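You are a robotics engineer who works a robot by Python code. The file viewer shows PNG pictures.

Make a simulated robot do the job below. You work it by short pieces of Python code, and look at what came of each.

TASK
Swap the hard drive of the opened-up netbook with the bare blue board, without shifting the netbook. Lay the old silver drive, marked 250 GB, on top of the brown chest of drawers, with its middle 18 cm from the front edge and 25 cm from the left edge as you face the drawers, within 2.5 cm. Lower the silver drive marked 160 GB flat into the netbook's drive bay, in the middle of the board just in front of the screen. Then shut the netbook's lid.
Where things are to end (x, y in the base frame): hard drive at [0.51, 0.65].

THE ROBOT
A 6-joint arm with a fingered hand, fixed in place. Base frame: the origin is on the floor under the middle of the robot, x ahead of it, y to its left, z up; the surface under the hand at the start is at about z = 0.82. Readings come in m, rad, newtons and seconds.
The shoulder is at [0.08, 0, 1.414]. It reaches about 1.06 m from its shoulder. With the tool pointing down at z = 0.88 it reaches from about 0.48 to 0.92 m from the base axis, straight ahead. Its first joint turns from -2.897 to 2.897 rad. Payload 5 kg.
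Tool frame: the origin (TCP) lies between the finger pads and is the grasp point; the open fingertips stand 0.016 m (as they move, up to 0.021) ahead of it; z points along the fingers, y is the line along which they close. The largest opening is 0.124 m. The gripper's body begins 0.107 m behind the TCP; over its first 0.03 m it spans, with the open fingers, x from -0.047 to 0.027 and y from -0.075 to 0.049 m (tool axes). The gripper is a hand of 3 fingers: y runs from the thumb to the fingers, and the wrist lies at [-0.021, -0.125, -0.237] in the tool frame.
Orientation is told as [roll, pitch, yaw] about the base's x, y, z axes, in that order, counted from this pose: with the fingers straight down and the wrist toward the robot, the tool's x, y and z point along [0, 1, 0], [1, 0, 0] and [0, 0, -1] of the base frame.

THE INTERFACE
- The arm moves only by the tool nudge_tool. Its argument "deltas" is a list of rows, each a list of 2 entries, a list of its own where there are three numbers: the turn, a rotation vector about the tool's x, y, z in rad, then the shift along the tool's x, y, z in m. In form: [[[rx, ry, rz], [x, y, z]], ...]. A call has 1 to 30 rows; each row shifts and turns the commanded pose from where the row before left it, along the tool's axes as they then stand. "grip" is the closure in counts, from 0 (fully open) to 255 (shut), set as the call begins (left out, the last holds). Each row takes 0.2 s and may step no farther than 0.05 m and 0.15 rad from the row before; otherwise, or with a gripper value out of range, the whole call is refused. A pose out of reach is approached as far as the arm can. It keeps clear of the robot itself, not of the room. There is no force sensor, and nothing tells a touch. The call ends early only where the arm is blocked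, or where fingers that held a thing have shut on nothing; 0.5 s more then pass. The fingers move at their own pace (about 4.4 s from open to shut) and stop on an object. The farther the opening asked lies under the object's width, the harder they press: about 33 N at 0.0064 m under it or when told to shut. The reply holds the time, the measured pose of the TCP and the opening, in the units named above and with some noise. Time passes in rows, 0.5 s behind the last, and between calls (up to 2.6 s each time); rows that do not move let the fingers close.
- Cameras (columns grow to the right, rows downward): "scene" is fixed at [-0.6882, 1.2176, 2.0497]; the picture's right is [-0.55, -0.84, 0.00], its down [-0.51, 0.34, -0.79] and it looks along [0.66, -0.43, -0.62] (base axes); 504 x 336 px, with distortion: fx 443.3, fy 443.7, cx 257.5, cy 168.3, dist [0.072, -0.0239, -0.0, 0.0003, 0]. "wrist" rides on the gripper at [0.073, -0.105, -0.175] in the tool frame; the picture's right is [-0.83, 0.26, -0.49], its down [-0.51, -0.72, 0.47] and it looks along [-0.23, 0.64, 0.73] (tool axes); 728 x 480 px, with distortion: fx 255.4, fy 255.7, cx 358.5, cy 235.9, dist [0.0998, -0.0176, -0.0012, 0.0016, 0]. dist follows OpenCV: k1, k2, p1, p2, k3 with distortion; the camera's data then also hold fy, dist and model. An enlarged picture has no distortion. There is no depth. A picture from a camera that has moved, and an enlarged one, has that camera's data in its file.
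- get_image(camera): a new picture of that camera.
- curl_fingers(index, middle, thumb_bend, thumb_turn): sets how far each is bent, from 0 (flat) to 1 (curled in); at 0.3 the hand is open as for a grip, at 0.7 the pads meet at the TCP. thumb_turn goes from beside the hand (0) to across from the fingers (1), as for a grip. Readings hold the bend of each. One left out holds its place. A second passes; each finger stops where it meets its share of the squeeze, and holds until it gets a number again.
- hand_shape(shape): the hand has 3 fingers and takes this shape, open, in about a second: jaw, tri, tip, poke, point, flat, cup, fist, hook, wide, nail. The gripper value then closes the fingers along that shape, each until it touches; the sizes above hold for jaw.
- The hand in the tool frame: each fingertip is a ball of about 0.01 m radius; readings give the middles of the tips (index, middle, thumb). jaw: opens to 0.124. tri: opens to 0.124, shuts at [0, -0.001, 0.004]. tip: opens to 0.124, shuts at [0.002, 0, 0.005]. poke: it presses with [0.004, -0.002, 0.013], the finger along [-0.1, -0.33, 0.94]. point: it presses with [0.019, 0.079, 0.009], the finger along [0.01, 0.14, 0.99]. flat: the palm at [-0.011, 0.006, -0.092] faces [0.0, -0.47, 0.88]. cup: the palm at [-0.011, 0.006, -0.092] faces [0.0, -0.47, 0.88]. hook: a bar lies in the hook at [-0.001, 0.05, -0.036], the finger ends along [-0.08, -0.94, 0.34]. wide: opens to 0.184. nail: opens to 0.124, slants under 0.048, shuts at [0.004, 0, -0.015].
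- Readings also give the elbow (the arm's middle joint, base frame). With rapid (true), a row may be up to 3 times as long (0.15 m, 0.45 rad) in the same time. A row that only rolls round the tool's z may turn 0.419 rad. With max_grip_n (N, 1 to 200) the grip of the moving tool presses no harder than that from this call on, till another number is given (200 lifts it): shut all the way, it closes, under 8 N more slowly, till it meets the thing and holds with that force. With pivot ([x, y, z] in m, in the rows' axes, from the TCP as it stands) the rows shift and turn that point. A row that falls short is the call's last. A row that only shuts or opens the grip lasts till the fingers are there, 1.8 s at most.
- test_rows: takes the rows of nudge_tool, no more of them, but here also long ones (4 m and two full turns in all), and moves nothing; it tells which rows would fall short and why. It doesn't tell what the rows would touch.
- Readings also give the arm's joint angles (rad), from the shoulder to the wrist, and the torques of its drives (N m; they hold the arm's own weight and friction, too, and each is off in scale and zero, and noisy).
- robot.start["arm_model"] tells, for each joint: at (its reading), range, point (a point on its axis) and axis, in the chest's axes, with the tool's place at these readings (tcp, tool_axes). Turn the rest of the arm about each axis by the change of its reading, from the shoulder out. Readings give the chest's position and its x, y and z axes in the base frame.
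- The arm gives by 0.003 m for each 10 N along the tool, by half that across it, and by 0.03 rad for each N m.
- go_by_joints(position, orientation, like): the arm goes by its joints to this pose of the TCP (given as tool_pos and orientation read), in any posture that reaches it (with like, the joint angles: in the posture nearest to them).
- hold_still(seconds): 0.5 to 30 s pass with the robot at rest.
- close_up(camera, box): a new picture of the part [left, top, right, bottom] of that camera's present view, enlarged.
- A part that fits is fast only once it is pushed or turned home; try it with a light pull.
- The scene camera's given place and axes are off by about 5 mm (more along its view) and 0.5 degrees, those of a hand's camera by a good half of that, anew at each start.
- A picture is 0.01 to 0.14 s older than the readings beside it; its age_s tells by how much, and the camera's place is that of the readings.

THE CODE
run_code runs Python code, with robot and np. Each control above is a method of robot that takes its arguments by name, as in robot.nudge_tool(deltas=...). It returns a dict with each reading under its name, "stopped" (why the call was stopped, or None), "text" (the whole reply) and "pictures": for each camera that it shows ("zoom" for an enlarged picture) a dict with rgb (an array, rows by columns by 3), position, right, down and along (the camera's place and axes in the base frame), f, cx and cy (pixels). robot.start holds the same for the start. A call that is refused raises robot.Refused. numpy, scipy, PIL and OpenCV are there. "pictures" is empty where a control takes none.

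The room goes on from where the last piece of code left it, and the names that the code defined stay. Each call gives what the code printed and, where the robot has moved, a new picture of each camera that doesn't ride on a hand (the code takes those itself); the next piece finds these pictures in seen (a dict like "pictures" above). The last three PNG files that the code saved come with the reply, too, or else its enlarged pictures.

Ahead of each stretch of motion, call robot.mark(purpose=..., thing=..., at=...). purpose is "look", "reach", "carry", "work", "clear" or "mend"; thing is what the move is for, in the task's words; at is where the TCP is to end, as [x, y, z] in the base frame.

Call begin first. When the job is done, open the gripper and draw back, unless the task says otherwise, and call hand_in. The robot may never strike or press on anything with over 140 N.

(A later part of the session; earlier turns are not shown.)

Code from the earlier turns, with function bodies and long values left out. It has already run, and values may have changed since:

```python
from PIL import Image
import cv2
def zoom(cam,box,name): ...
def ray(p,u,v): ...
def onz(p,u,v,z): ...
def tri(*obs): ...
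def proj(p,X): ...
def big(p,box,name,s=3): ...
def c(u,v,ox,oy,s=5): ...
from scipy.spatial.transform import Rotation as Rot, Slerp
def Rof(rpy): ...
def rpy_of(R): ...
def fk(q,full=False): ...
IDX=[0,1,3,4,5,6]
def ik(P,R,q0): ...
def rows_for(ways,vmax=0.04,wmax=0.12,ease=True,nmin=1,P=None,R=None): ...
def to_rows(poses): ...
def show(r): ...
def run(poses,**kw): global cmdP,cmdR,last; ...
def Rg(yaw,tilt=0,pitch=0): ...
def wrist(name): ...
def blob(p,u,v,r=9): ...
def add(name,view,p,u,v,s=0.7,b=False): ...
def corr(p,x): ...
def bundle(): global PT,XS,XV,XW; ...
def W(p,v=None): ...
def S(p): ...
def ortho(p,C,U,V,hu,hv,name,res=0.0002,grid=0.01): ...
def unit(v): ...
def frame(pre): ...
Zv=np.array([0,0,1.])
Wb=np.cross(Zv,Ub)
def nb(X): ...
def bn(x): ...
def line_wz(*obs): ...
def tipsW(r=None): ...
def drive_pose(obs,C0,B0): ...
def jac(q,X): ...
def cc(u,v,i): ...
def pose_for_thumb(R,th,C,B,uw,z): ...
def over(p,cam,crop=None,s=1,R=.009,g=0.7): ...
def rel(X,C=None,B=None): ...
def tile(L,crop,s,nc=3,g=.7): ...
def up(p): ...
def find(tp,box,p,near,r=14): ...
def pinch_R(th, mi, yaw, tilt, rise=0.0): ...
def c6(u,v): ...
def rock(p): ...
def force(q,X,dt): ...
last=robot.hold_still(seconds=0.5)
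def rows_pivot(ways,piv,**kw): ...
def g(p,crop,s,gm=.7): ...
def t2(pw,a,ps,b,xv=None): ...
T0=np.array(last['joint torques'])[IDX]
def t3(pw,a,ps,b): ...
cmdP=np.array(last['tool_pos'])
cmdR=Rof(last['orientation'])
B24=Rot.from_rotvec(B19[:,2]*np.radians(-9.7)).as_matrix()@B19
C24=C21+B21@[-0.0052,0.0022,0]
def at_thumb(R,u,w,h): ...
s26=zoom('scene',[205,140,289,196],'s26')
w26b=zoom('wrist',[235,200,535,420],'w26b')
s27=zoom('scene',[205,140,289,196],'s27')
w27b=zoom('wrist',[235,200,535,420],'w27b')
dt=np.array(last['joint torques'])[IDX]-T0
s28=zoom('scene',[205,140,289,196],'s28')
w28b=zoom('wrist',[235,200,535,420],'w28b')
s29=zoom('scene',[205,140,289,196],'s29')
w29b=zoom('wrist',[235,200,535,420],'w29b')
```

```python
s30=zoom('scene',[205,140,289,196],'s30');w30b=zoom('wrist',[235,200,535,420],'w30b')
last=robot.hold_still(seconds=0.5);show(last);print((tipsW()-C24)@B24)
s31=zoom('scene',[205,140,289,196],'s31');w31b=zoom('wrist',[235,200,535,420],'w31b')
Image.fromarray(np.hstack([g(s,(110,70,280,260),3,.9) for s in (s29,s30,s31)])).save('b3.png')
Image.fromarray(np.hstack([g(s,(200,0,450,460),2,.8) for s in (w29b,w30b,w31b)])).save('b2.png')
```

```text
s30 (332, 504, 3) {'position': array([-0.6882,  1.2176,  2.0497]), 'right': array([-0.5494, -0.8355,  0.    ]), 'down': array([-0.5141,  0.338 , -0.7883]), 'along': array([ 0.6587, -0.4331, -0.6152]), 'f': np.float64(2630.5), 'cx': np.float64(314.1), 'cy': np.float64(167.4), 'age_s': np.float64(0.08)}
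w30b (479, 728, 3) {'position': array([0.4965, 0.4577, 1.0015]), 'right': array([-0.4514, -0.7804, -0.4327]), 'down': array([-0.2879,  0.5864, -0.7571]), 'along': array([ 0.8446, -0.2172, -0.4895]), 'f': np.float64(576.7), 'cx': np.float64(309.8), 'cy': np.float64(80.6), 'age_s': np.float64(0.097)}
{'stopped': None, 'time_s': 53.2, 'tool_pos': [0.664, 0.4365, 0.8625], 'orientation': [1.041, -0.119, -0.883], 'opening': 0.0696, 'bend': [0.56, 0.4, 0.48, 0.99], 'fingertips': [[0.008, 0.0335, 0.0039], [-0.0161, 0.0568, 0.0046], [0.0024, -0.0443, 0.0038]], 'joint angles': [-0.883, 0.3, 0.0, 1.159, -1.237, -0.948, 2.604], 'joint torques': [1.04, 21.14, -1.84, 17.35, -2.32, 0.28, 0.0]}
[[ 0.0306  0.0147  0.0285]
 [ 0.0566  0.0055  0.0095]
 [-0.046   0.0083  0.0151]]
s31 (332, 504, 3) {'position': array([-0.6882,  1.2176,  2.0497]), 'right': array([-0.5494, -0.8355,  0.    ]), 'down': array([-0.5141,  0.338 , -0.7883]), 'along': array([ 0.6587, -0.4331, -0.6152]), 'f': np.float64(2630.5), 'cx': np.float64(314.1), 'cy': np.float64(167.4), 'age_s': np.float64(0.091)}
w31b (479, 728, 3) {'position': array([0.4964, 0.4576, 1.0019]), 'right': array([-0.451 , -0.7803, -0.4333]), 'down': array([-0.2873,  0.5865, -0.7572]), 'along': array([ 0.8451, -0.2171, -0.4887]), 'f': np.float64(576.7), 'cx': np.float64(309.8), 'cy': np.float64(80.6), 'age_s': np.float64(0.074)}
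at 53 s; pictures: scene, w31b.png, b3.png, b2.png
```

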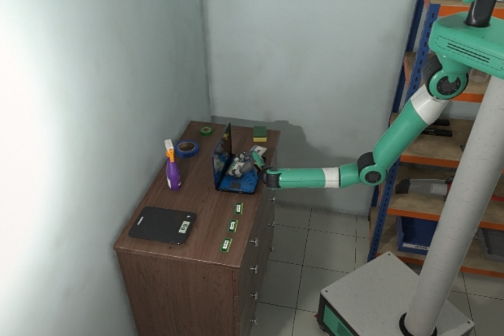

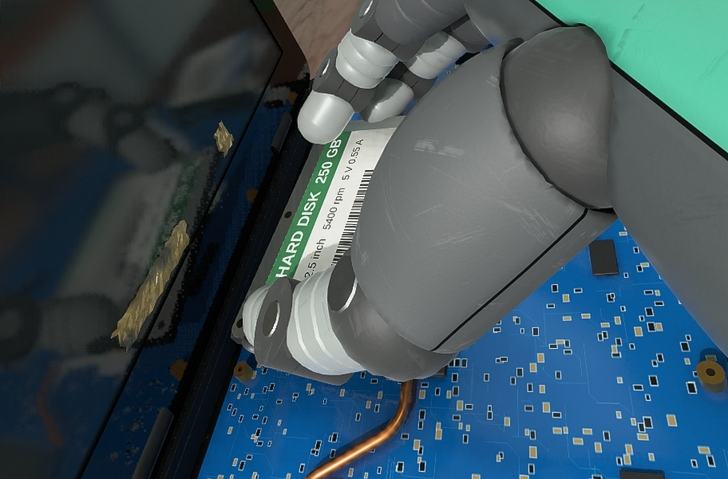

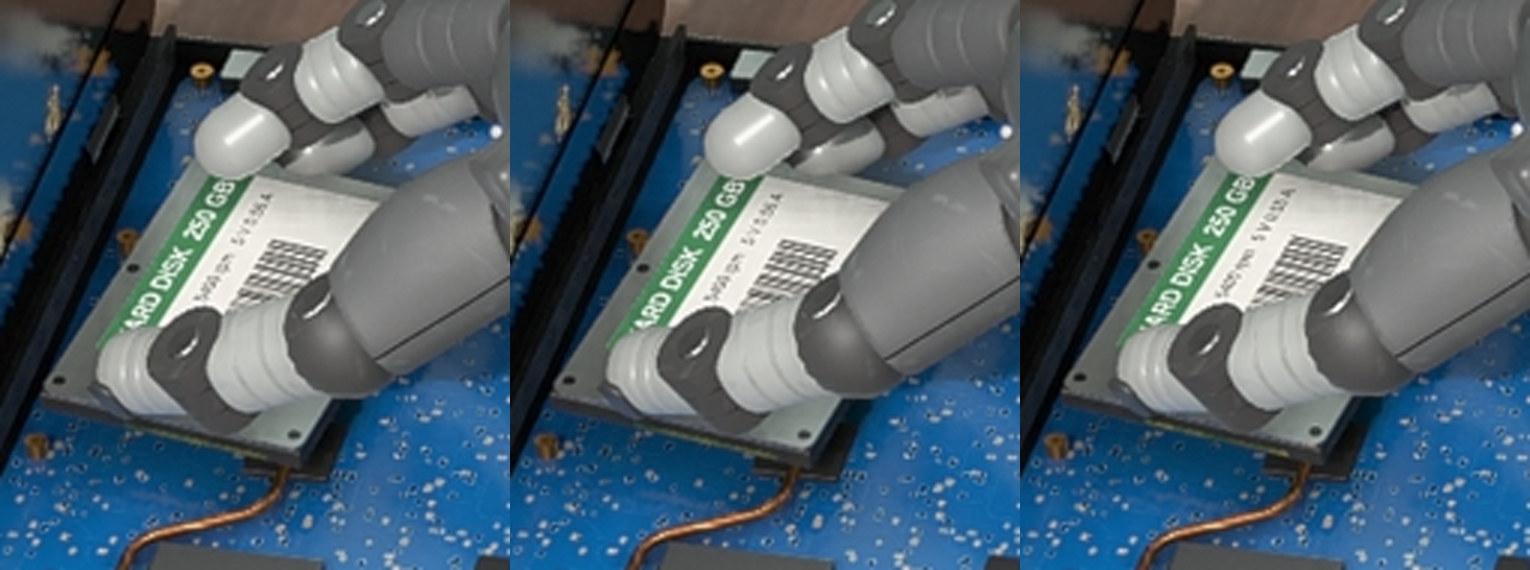

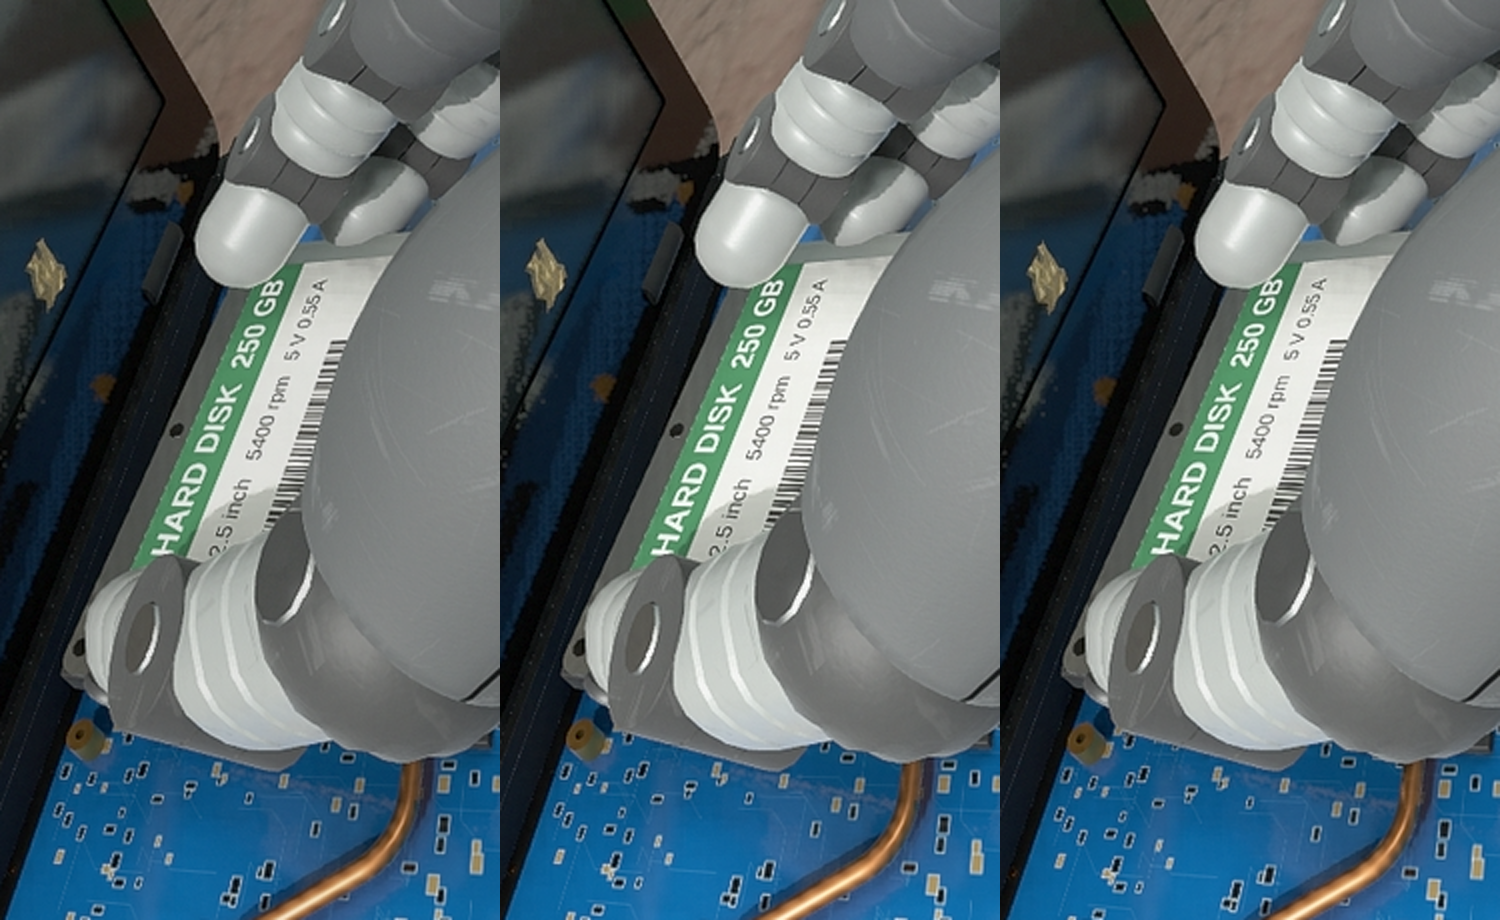

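```python
def cs(u,v,i): return c(u-510*i,v,110,70,3)
def cw(u,v,i): return c(u-500*i,v,200,0,2)
obs=[(S(s31),k,cs(*a,2)) for k,a in {'TL':(1079,377),'TM':(1153,264),'BL':(1315,431)}.items()]+[(W(w31b),k,cw(*a,2)) for k,a in {'TM':(1176,429),'TL':(1079,648)}.items()]
C31,B31=drive_pose(obs,C24,B24);print((C31-C24)@B24,(tipsW()-C31)@B31)
run(rows_for([(cmdP+Zv*0.022-Wb*.008,cmdR)],vmax=0.007))
s32=zoom('scene',[205,140,289,196],'s32');w32b=zoom('wrist',[235,200,535,420],'w32b')
Image.fromarray(np.hstack([g(s,(110,40,290,260),4,.9) for s in (s31,s32)])).save('b3.png')
Image.fromarray(np.hstack([g(s,(200,0,500,460),2.4,.8) for s in (w31b,w32b)])).save('b2.png')
```

```text
drive [0.658  0.4294 0.8521] yaw -55.03824368730683 slopes deg [ 4.2919 -2.2794] res 0.6042606891951436
[ 0.0003 -0.0025  0.0087] [[ 0.031   0.0182  0.0177]
 [ 0.056   0.0094 -0.0028]
 [-0.0461  0.0096  0.0092]]
{'stopped': None, 'time_s': 54.8, 'tool_pos': [0.6587, 0.4308, 0.8857], 'orientation': [1.041, -0.119, -0.883], 'opening': 0.0697, 'bend': [0.56, 0.4, 0.48, 0.99], 'fingertips': [[0.0081, 0.032, 0.004], [-0.0161, 0.0568, 0.0046], [0.0024, -0.0443, 0.0038]], 'joint angles': [-0.885, 0.265, 0.0, 1.272, -1.187, -0.976, 2.515], 'joint torques': [0.43, 21.08, -1.91, 17.8, -2.26, 0.41, -0.17]}
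err [ 0.0012  0.0014 -0.0005] [-0.0031  0.0003  0.0037]
s32 (332, 504, 3) {'position': array([-0.6882,  1.2176,  2.0497]), 'right': array([-0.5494, -0.8355,  0.    ]), 'down': array([-0.5141,  0.338 , -0.7883]), 'along': array([ 0.6587, -0.4331, -0.6152]), 'f': np.float64(2630.5), 'cx': np.float64(314.1), 'cy': np.float64(167.4), 'age_s': np.float64(0.084)}
w32b (479, 728, 3) {'position': array([0.4915, 0.4515, 1.0235]), 'right': array([-0.4514, -0.7783, -0.4365]), 'down': array([-0.2859,  0.5895, -0.7555]), 'along': array([ 0.8453, -0.2162, -0.4886]), 'f': np.float64(576.7), 'cx': np.float64(309.8), 'cy': np.float64(80.6), 'age_s': np.float64(0.068)}
at 55 s; pictures: scene, w32b.png, b3.png, b2.png
```

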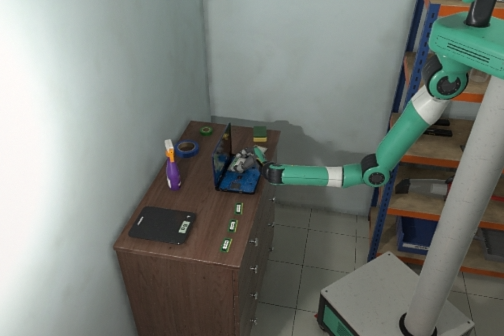

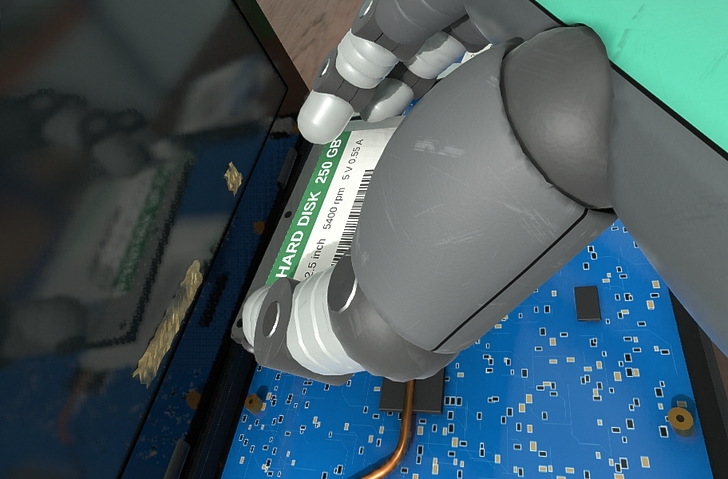

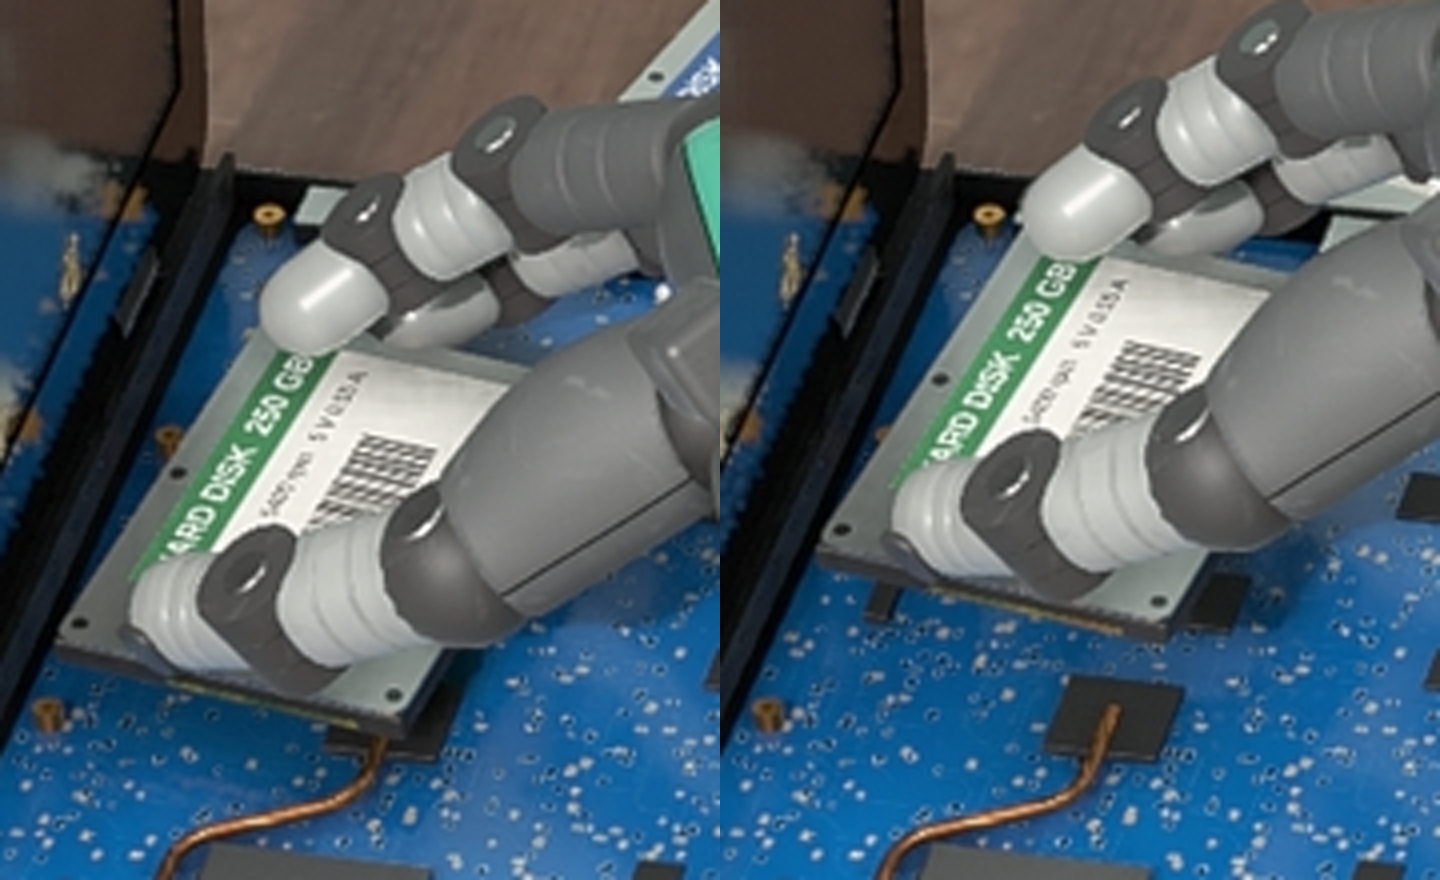

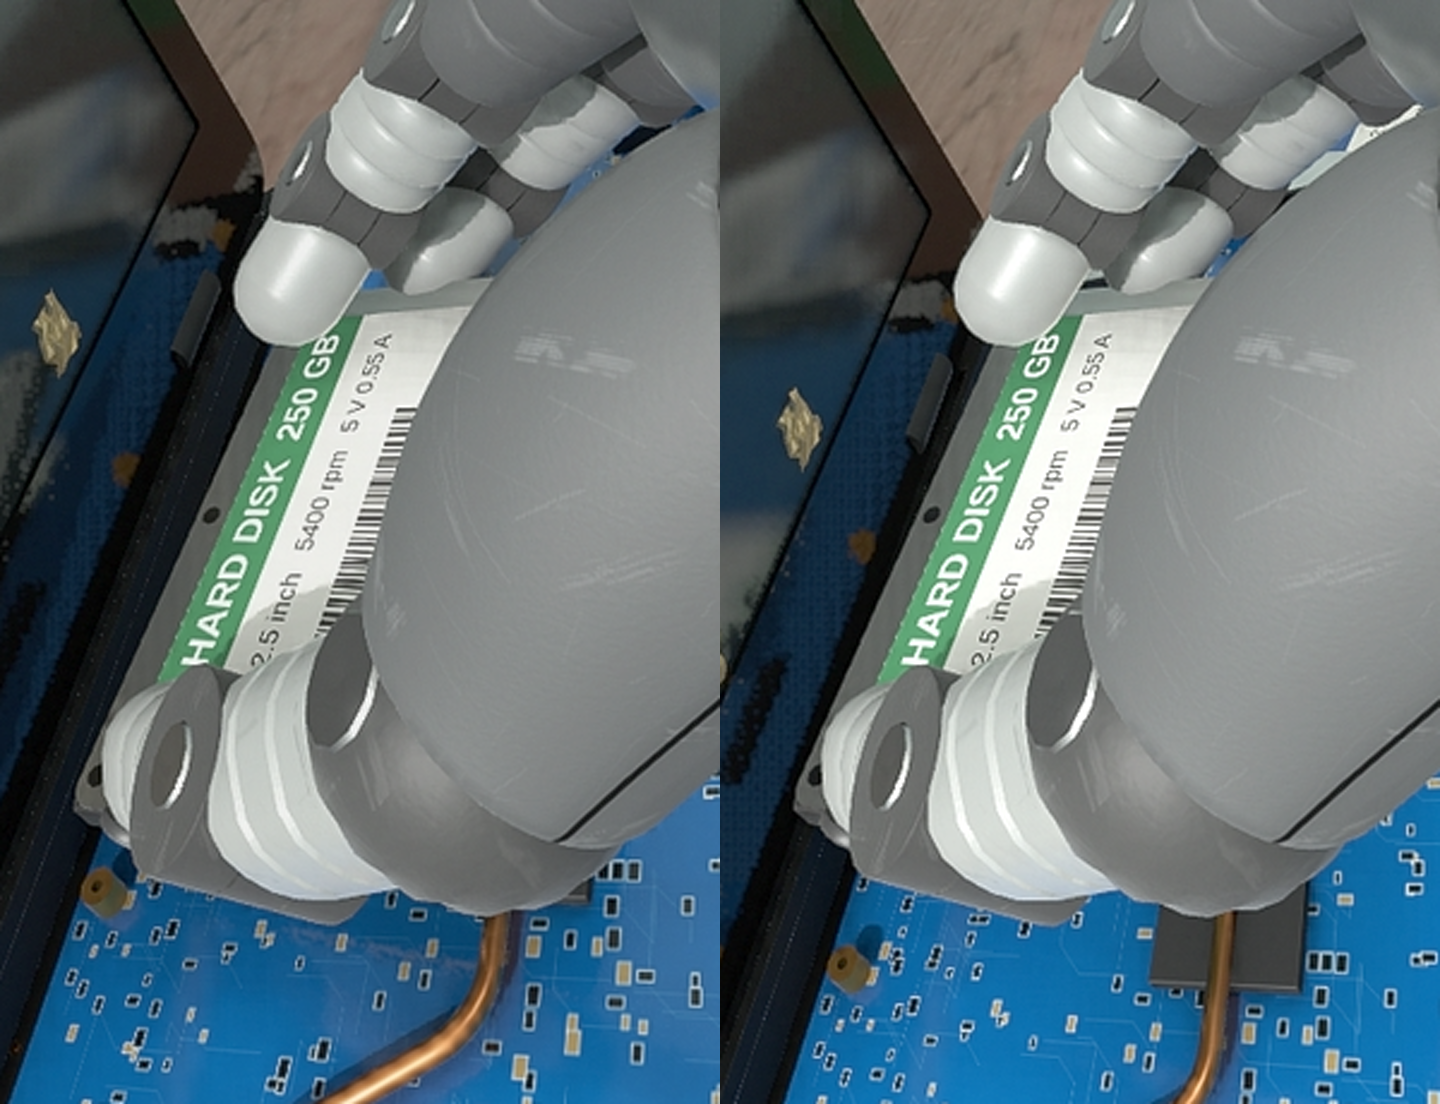

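```python
obs=[(S(s32),k,c(a[0]-720,a[1],110,40,4)) for k,a in {'TL':(842,528),'TM':(940,379),'BL':(1159,601)}.items()]+[(W(w32b),k,c(a[0]-720,a[1],200,0,2.4)) for k,a in {'TM':(931,515),'TL':(815,777)}.items()]
C32,B32=drive_pose(obs,C31,B31)
Pm,Rm=np.array(last['tool_pos']),Rof(last['orientation']);Ct,Bt=Rm.T@(C32-Pm),Rm.T@B32;print(Ct,(tipsW()-C32)@B32)
se=zoom('scene',[180,220,270,280],'se');sf=zoom('scene',[100,205,190,265],'sf')
Image.fromarray(np.hstack([g(sf,(0,0,504,332),1.5,.8),g(se,(0,0,504,332),1.5,.8)])).save('b1.png')
w32d=zoom('wrist',[290,300,410,380],'w32d');Image.fromarray(g(w32d,(0,0,728,479),1.5,.55)).save('b2.png')
acc=np.mean([robot.close_up(camera='scene',box=[205,140,289,196])['pictures']['zoom']['rgb'] for i in range(2)],0);Image.fromarray(g(dict(rgb=acc),(130,140,240,210),10,.7)).save('b3.png')
```

```text
drive [0.6518 0.4234 0.8749] yaw -54.59043834129574 slopes deg [ 3.4367 -1.721 ] res 0.3861429176521938
[-0.0144  0.0001 -0.0032] [[ 0.0296  0.0191  0.0183]
 [ 0.0564  0.0099 -0.0017]
 [-0.0459  0.0111  0.0088]]
se (332, 504, 3) {'position': array([-0.6882,  1.2176,  2.0497]), 'right': array([-0.5494, -0.8355,  0.    ]), 'down': array([-0.5141,  0.338 , -0.7883]), 'along': array([ 0.6587, -0.4331, -0.6152]), 'f': np.float64(2466.7), 'cx': np.float64(432.1), 'cy': np.float64(-286.5), 'age_s': np.float64(0.084)}
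sf (332, 504, 3) {'position': array([-0.6882,  1.2176,  2.0497]), 'right': array([-0.5494, -0.8355,  0.    ]), 'down': array([-0.5141,  0.338 , -0.7883]), 'along': array([ 0.6587, -0.4331, -0.6152]), 'f': np.float64(2460.1), 'cx': np.float64(871.8), 'cy': np.float64(-202.0), 'age_s': np.float64(0.084)}
w32d (479, 728, 3) {'position': array([0.4915, 0.4515, 1.0235]), 'right': array([-0.4514, -0.7783, -0.4365]), 'down': array([-0.2859,  0.5895, -0.7555]), 'along': array([ 0.8453, -0.2162, -0.4886]), 'f': np.float64(1566.5), 'cx': np.float64(415.5), 'cy': np.float64(-384.7), 'age_s': np.float64(0.068)}
at 55 s; pictures: w32d.png, b2.png, b3.png
```

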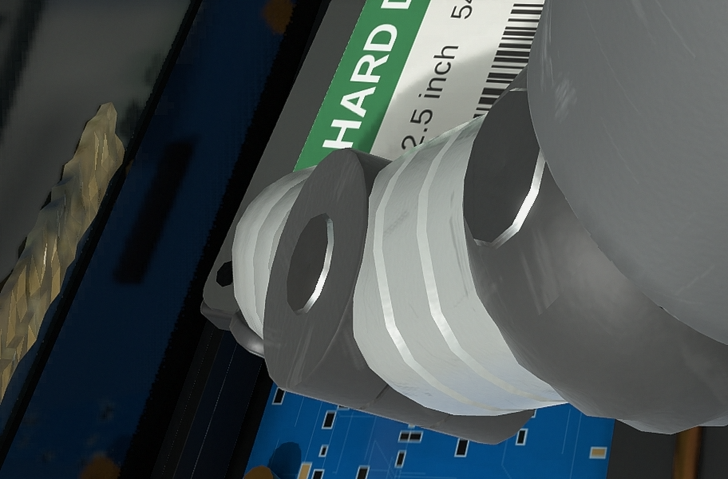

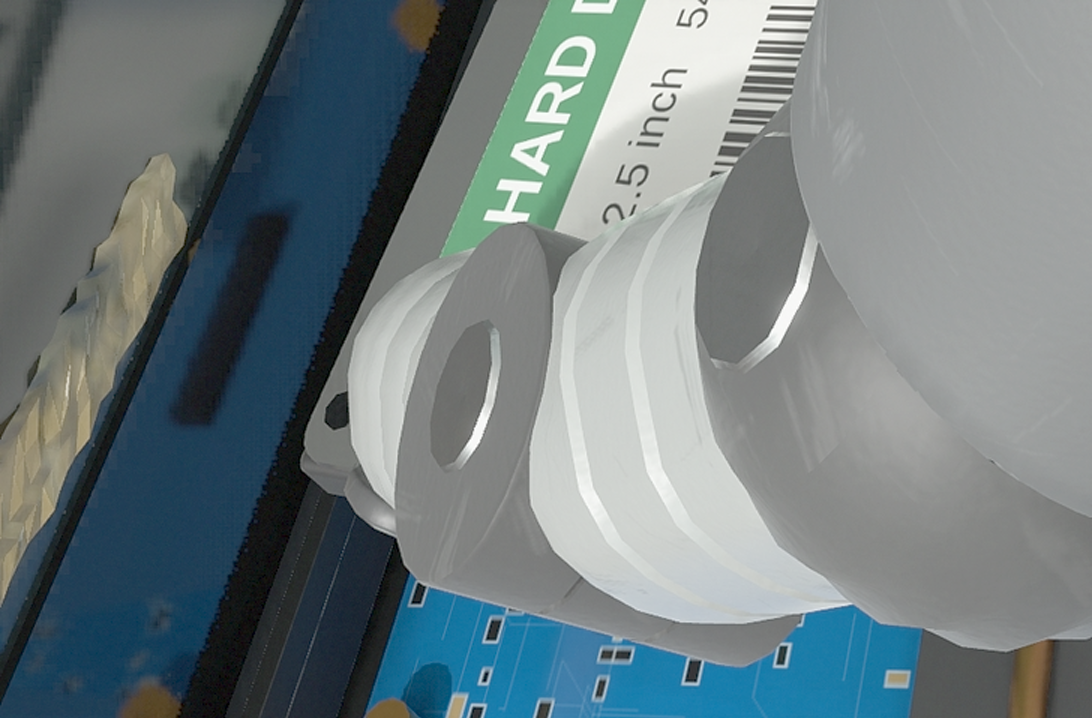

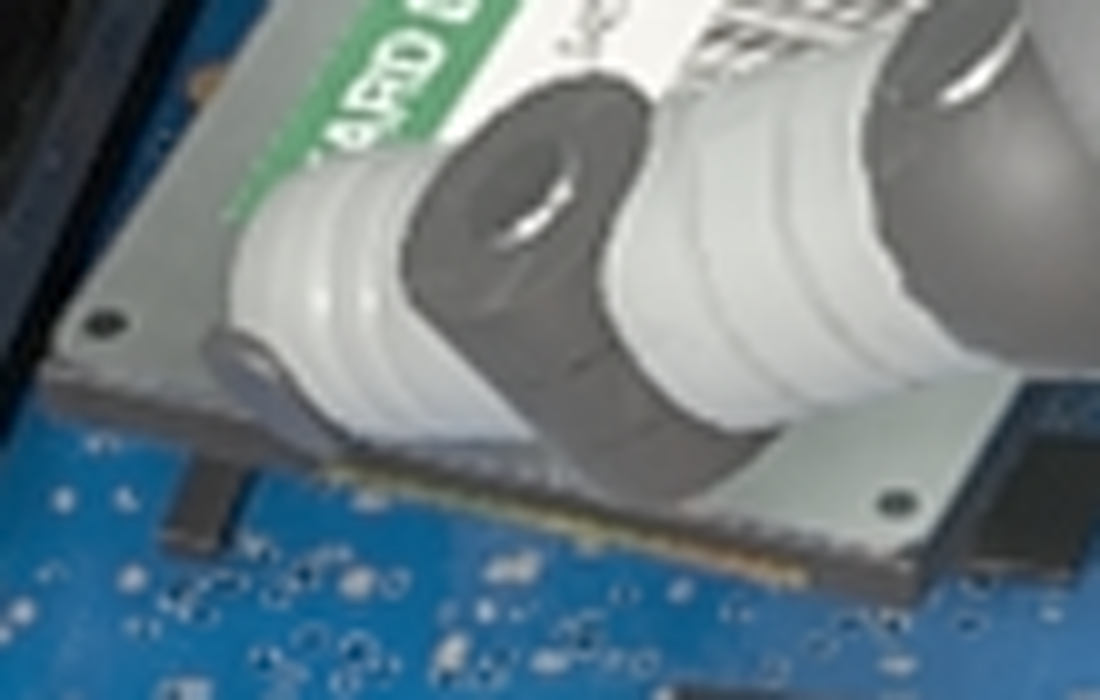

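View /workdir/runs/start0/b1.png

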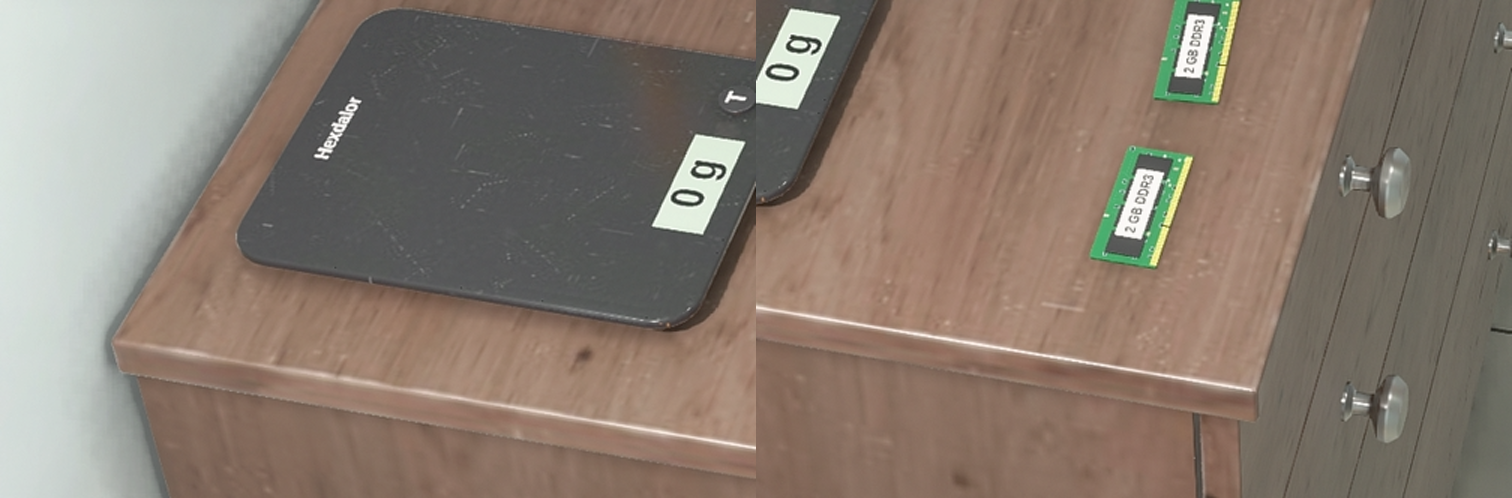

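```python
ZT=0.822
FL=onz(S(se),*c(1258-756,393,0,0,1.5),ZT);BLc=onz(S(sf),*c(113,342,0,0,1.5),ZT);FR=PT['cFR']
Ut=unit(FR-FL);Ut[2]=0;Wt=np.cross(Zv,Ut);print(nb(FL),nb(BLc),nb(FR),np.degrees(np.arctan2(Ut[1],Ut[0])))
TG=FL+0.25*Ut+0.18*Wt;print(TG,nb(TG),nb([.51,.65,ZT]))
sg=zoom('scene',[150,180,252,248],'sg')
im=g(sg,(0,0,504,332),2.5,.9)
for u in np.arange(-.40,-.13,.02):
    for w in np.arange(-.06,.17,.02):
        cv2.circle(im,tuple(((proj(S(sg),bn([u,w,ZT]))[0]+.5)*2.5).astype(int)),4 if abs(u+.26)+abs(w-.04)<1e-6 else 2,(255,255,0),-1)
Image.fromarray(im).save('b1.png')
```

```text
[-0.5107 -0.1425  0.822 ] [-0.5178  0.3338  0.822 ] [ 0.3835 -0.1271  0.822 ] -44.81444975165658
[0.5054 0.6473 0.822 ] [-0.2638  0.0418  0.822 ] [-0.2626  0.0469  0.822 ]
sg (332, 504, 3) {'position': array([-0.6882,  1.2176,  2.0497]), 'right': array([-0.5494, -0.8355,  0.    ]), 'down': array([-0.5141,  0.338 , -0.7883]), 'along': array([ 0.6587, -0.4331, -0.6152]), 'f': np.float64(2167.6), 'cx': np.float64(527.0), 'cy': np.float64(-56.9), 'age_s': np.float64(0.084)}
at 55 s; pictures: sg.png, b1.png
```

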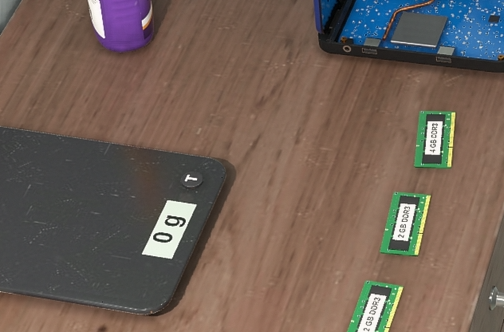

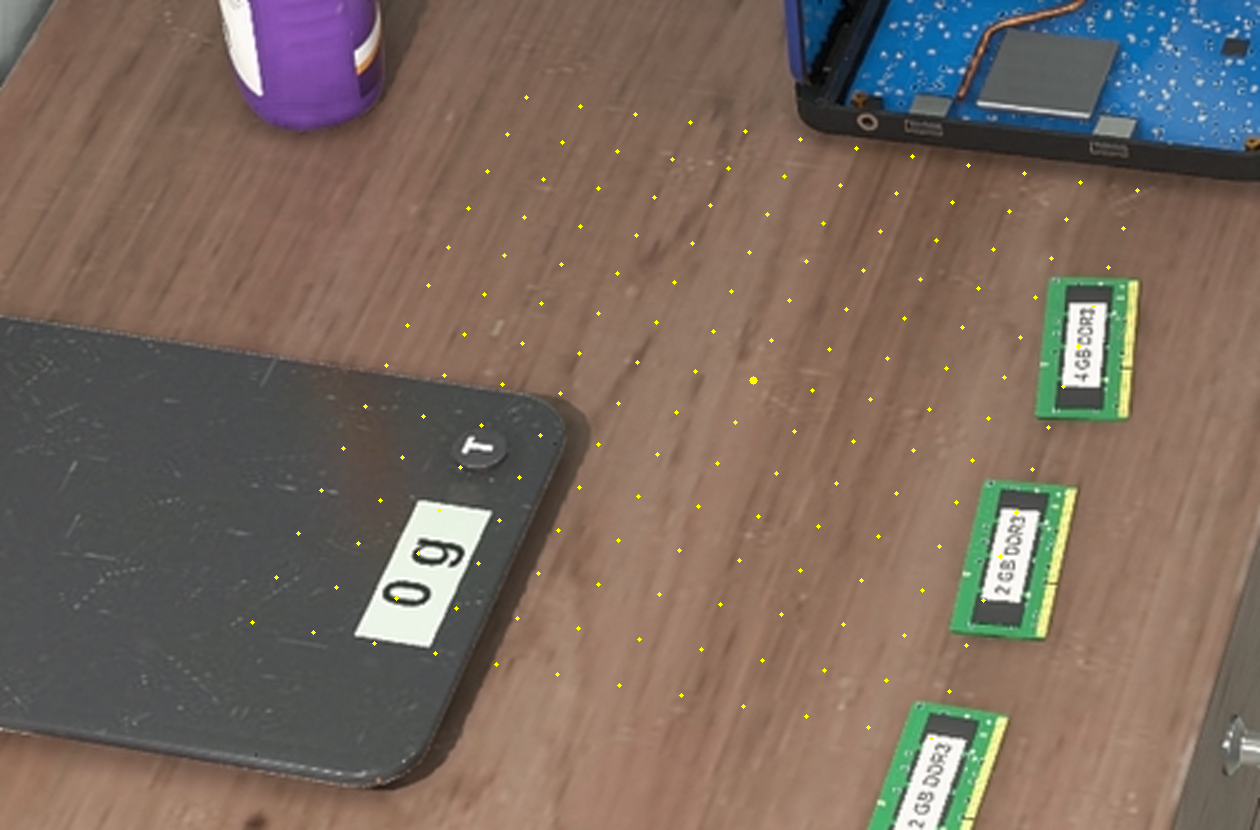

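```python
def Bdrive(yaw,su=0,sw=0): return Rot.from_euler('z',yaw,degrees=True).as_matrix()@Rot.from_euler('y',-su,degrees=True).as_matrix()@Rot.from_euler('x',sw,degrees=True).as_matrix()
def tool_for(Cd,Bd): R=Bd@Bt.T;return (np.array(Cd)-R@Ct,R)
TG=np.array([0.5065,0.648,ZT])
ways=[tool_for(bn([-0.05,-0.012,0.878]),Bdrive(-50,3,-2)),tool_for(bn([-0.215,-0.005,0.878]),Bdrive(-30,2.5,-2)),tool_for(bn([-0.255,0.03,0.862]),Bdrive(-25,2.3,-1)),tool_for(TG+Zv*0.02,Bdrive(-24,2.3,-0.5))]
poses=rows_for(ways,vmax=0.022,wmax=0.06)
q=last['joint angles']
for p,r in poses:
    q,e=ik(p,r,q);print(nb(p+r@Ct).round(3),q.round(2),round(e,4),nb(p+r@[0,.09,-.04]).round(3))
print(robot.test_rows(deltas=to_rows(poses))['text'])
```

```text
[-0.007 -0.011  0.876] [-0.9   0.26  0.    1.28 -1.18 -0.98  2.52] 0.0 [ 0.076 -0.042  0.917]
[-0.022 -0.012  0.877] [-0.92  0.26  0.    1.29 -1.18 -0.98  2.5 ] 0.0 [ 0.062 -0.04   0.918]
[-0.043 -0.012  0.878] [-0.94  0.25  0.    1.31 -1.16 -0.97  2.49] 0.0 [ 0.042 -0.038  0.919]
[-0.064 -0.011  0.878] [-0.97  0.24  0.    1.32 -1.15 -0.96  2.47] 0.0 [ 0.023 -0.034  0.919]
[-0.085 -0.011  0.878] [-0.99  0.23  0.    1.33 -1.15 -0.95  2.46] 0.0 [ 0.003 -0.029  0.919]
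[-0.106 -0.01   0.878] [-1.02  0.23  0.    1.34 -1.14 -0.93  2.45] 0.0 [-0.018 -0.024  0.919]
[-0.127 -0.009  0.878] [-1.04  0.23  0.    1.34 -1.13 -0.91  2.44] 0.0 [-0.038 -0.019  0.919]
[-0.148 -0.008  0.878] [-1.06  0.23  0.    1.34 -1.12 -0.89  2.42] 0.0 [-0.058 -0.014  0.918]
[-0.169 -0.007  0.878] [-1.08  0.23  0.    1.34 -1.11 -0.87  2.41] 0.0 [-0.079 -0.01   0.918]
[-0.19  -0.006  0.878] [-1.11  0.23  0.    1.34 -1.1  -0.85  2.4 ] 0.0 [-0.1   -0.005  0.918]
[-0.21  -0.005  0.878] [-1.13  0.23  0.    1.33 -1.09 -0.83  2.39] 0.0 [-0.121  0.     0.918]
[-0.227  0.006  0.873] [-1.14  0.26  0.    1.27 -1.11 -0.79  2.41] 0.0 [-0.138  0.014  0.913]
[-0.242  0.019  0.867] [-1.14  0.3   0.    1.2  -1.14 -0.74  2.45] 0.0 [-0.153  0.03   0.907]
[-0.256  0.032  0.859] [-1.14  0.34  0.    1.11 -1.18 -0.7   2.5 ] 0.0 [-0.167  0.046  0.898]
[-0.261  0.04   0.847] [-1.14  0.38  0.    1.03 -1.24 -0.67  2.58] 0.0 [-0.173  0.054  0.886]
[-0.264  0.043  0.842] [-1.14  0.39  0.    0.99 -1.28 -0.65  2.62] 0.0 [-0.175  0.058  0.881]
every row is in reach
fingertips at the last pose, as now bent (base frame): [[0.54, 0.655, 0.86], [0.562, 0.635, 0.842], [0.468, 0.678, 0.847]]
at 55 s; pictures: scene
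```

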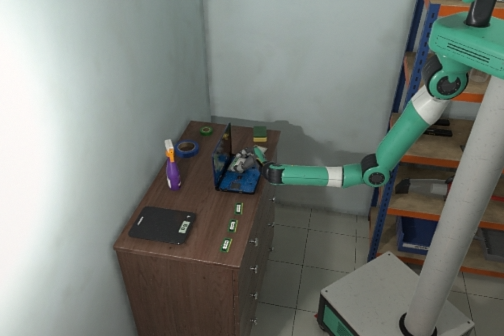

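```python
robot.mark(purpose='carry',thing='old silver drive marked 250 GB',at=tool_for(TG+Zv*0.009,Bdrive(-24,2.3,0))[0].round(3).tolist())
run(poses)
s33=zoom('scene',[165,180,249,236],'s33');w33b=zoom('wrist',[235,200,535,420],'w33b');s33n=zoom('scene',[205,140,289,196],'s33n')
```

```text
{'stopped': None, 'time_s': 58.3, 'tool_pos': [0.5084, 0.6594, 0.8502], 'orientation': [1.061, -0.104, -0.346], 'opening': 0.0697, 'bend': [0.56, 0.4, 0.48, 0.99], 'fingertips': [[0.0081, 0.032, 0.004], [-0.0161, 0.0568, 0.0046], [0.0024, -0.0443, 0.0038]], 'joint angles': [-1.141, 0.398, 0.0, 0.976, -1.279, -0.649, 2.623], 'joint torques': [1.09, 23.84, -1.66, 18.0, -1.56, 0.23, -0.17]}
err [-0.0003  0.0018 -0.0028] [-0.0038 -0.0022  0.0042]
s33 (332, 504, 3) {'position': array([-0.6882,  1.2176,  2.0497]), 'right': array([-0.5494, -0.8355,  0.    ]), 'down': array([-0.5141,  0.338 , -0.7883]), 'along': array([ 0.6587, -0.4331, -0.6152]), 'f': np.float64(2630.5), 'cx': np.float64(550.6), 'cy': np.float64(-69.0), 'age_s': np.float64(0.074)}
w33b (479, 728, 3) {'position': array([0.3566, 0.5888, 0.9887]), 'right': array([ 0.0056, -0.8902, -0.4555]), 'down': array([-0.5552,  0.3761, -0.7418]), 'along': array([ 0.8317,  0.2571, -0.4922]), 'f': np.float64(576.7), 'cx': np.float64(309.8), 'cy': np.float64(80.6), 'age_s': np.float64(0.091)}
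s33n (332, 504, 3) {'position': array([-0.6882,  1.2176,  2.0497]), 'right': array([-0.5494, -0.8355,  0.    ]), 'down': array([-0.5141,  0.338 , -0.7883]), 'along': array([ 0.6587, -0.4331, -0.6152]), 'f': np.float64(2630.5), 'cx': np.float64(314.1), 'cy': np.float64(167.4), 'age_s': np.float64(0.074)}
at 58 s; pictures: scene, s33.png, w33b.png, s33n.png
```

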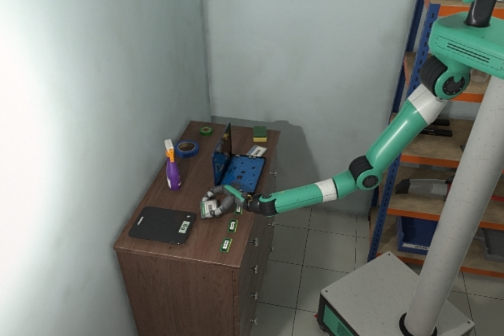

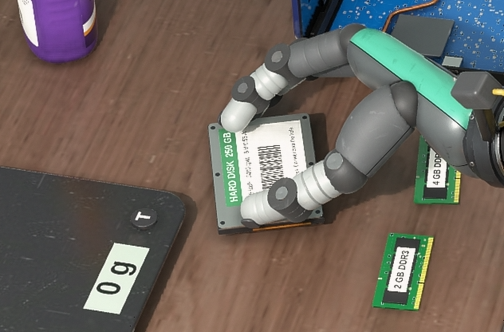

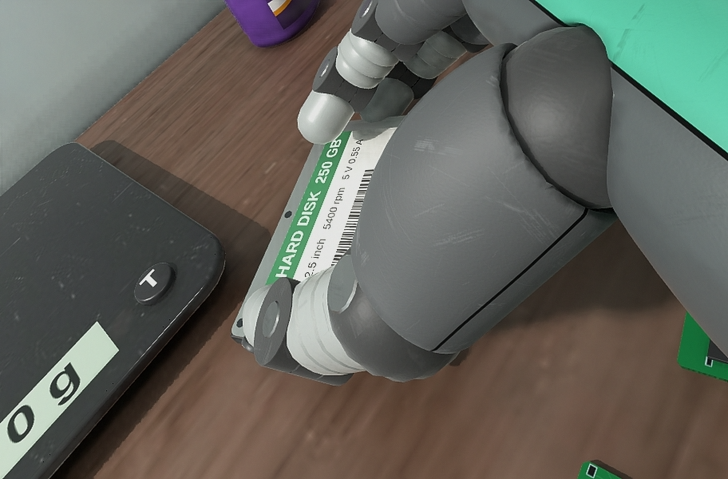

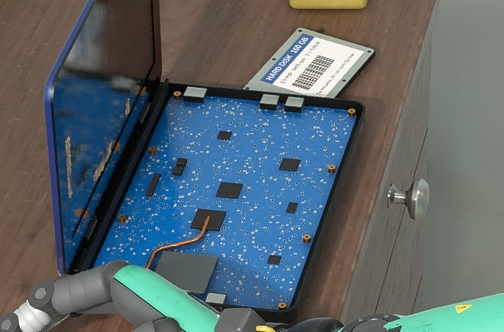

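```python
T1=np.array(last['joint torques'])[IDX]
run(rows_for([tool_for(TG+Zv*0.0105,Bdrive(-24,2.2,0))],vmax=0.003,ease=False))
dt=np.array(last['joint torques'])[IDX]-T1;print(dt,force(last['joint angles'],TG,dt));print(tipsW())
s34=zoom('scene',[165,180,249,236],'s34');w34b=zoom('wrist',[235,200,535,420],'w34b')
Image.fromarray(np.hstack([g(s,(190,90,350,250),4.5,.8) for s in (s33,s34)])).save('b3.png')
```

```text
{'stopped': None, 'time_s': 59.6, 'tool_pos': [0.5091, 0.6594, 0.8423], 'orientation': [1.069, -0.104, -0.349], 'opening': 0.0697, 'bend': [0.56, 0.4, 0.48, 0.99], 'fingertips': [[0.0081, 0.032, 0.004], [-0.0161, 0.0568, 0.0046], [0.0024, -0.0443, 0.0038]], 'joint angles': [-1.141, 0.401, 0.0, 0.939, -1.333, -0.641, 2.69], 'joint torques': [0.6, 24.5, -2.09, 18.2, -1.59, 0.03, -0.14]}
err [ 0.0004  0.0019 -0.0013] [-0.005  -0.003   0.0017]
[-0.49  0.66  0.2  -0.03 -0.2   0.03] (array([-0.207 ,  2.7101, -1.7438]), array([ 0.19, -0.86,  0.2 , -0.06,  0.07, -0.01]))
[[0.541  0.6557 0.8508]
 [0.5625 0.636  0.832 ]
 [0.4692 0.6787 0.838 ]]
s34 (332, 504, 3) {'position': array([-0.6882,  1.2176,  2.0497]), 'right': array([-0.5494, -0.8355,  0.    ]), 'down': array([-0.5141,  0.338 , -0.7883]), 'along': array([ 0.6587, -0.4331, -0.6152]), 'f': np.float64(2630.5), 'cx': np.float64(550.6), 'cy': np.float64(-69.0), 'age_s': np.float64(0.093)}
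w34b (479, 728, 3) {'position': array([0.3543, 0.5873, 0.9803]), 'right': array([ 0.0092, -0.8874, -0.4609]), 'down': array([-0.551 ,  0.3802, -0.7428]), 'along': array([ 0.8344,  0.2609, -0.4855]), 'f': np.float64(576.7), 'cx': np.float64(309.8), 'cy': np.float64(80.6), 'age_s': np.float64(0.077)}
at 60 s; pictures: scene, s34.png, w34b.png, b3.png
```

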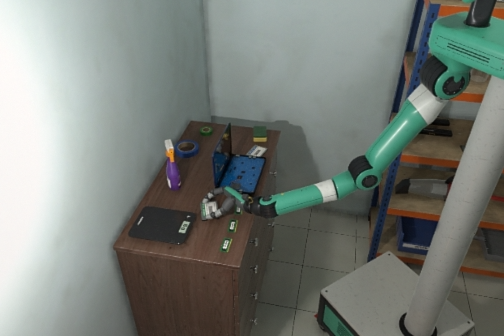

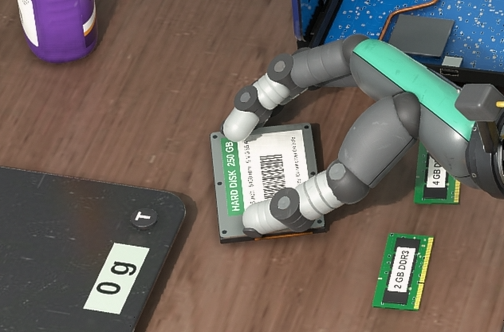

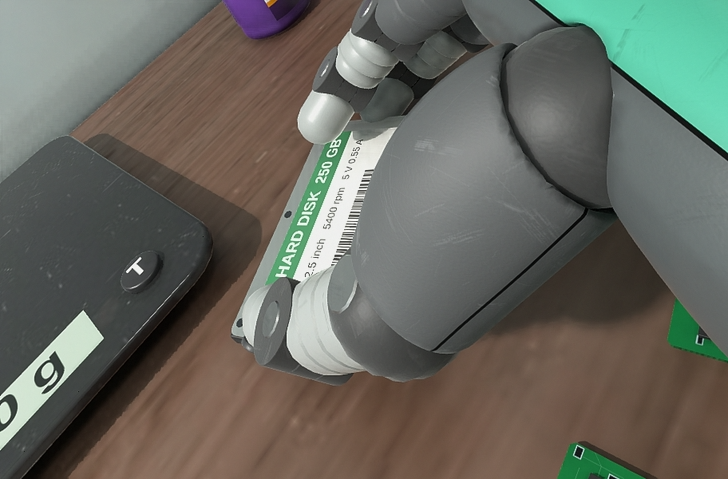

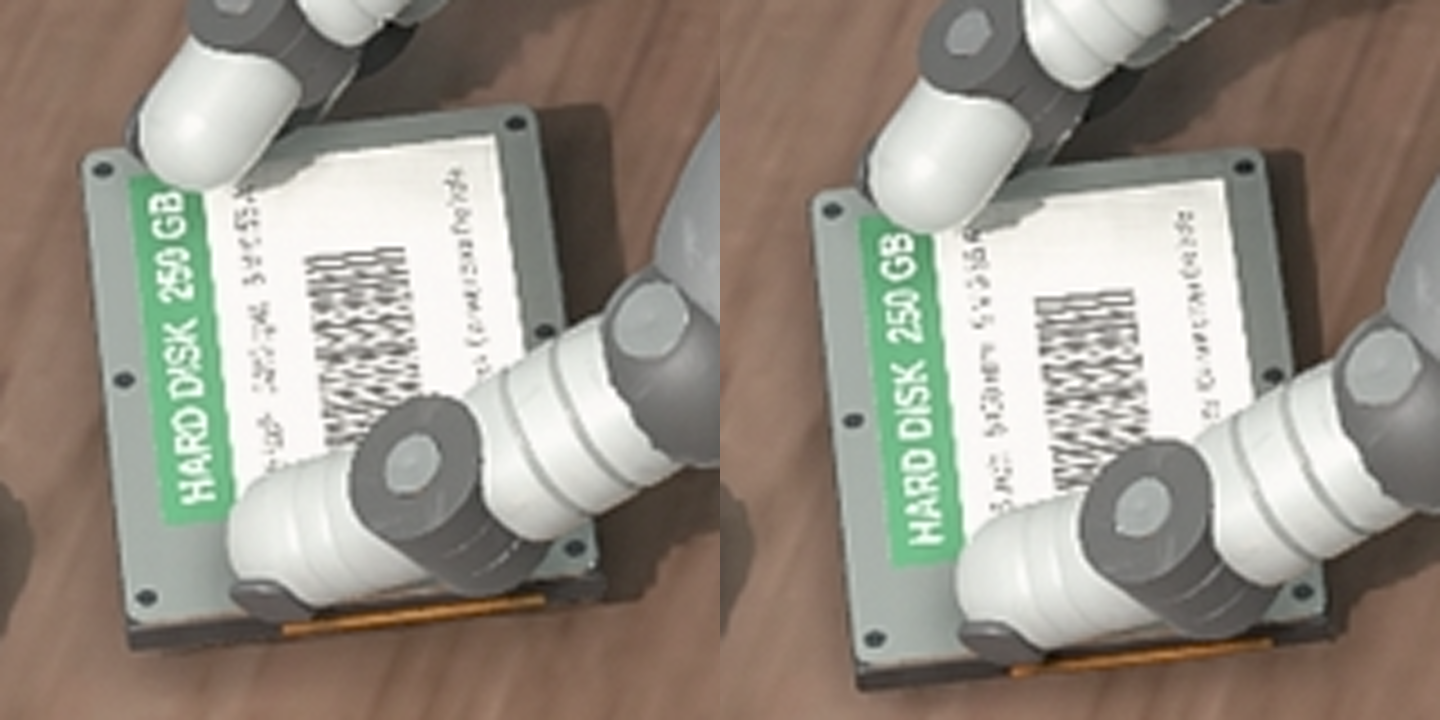

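```python
T1=np.array(last['joint torques'])[IDX]
run(rows_for([(cmdP-Zv*0.0028,cmdR)],vmax=0.0015,ease=False))
dt=np.array(last['joint torques'])[IDX]-T1;print(dt,force(last['joint angles'],TG,dt));print(tipsW())
s35=zoom('scene',[165,180,249,236],'s35')
Image.fromarray(np.hstack([g(s,(190,90,350,260),4.5,.8) for s in (s34,s35)])).save('b3.png')
```

```text
{'stopped': None, 'time_s': 60.3, 'tool_pos': [0.5088, 0.6588, 0.8423], 'orientation': [1.072, -0.098, -0.348], 'opening': 0.0695, 'bend': [0.56, 0.4, 0.49, 0.99], 'fingertips': [[0.0081, 0.032, 0.004], [-0.0161, 0.0568, 0.0046], [0.0024, -0.0443, 0.0038]], 'joint angles': [-1.141, 0.403, 0.0, 0.934, -1.337, -0.635, 2.7], 'joint torques': [0.84, 22.0, -1.8, 15.58, -1.2, 0.29, -0.29]}
err [0.0001 0.0013 0.0015] [-0.0001  0.0016  0.003 ]
[ 0.24 -2.5  -2.62  0.39  0.26 -0.15] (array([ 0.6752, -4.1295,  5.8974]), array([-0.06,  0.4 ,  0.2 ,  0.13, -0.05,  0.01]))
[[0.5408 0.6551 0.8506]
 [0.5622 0.6355 0.8316]
 [0.4689 0.6781 0.8383]]
s35 (332, 504, 3) {'position': array([-0.6882,  1.2176,  2.0497]), 'right': array([-0.5494, -0.8355,  0.    ]), 'down': array([-0.5141,  0.338 , -0.7883]), 'along': array([ 0.6587, -0.4331, -0.6152]), 'f': np.float64(2630.5), 'cx': np.float64(550.6), 'cy': np.float64(-69.0), 'age_s': np.float64(0.078)}
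at 60 s; pictures: scene, s35.png, b3.png
```

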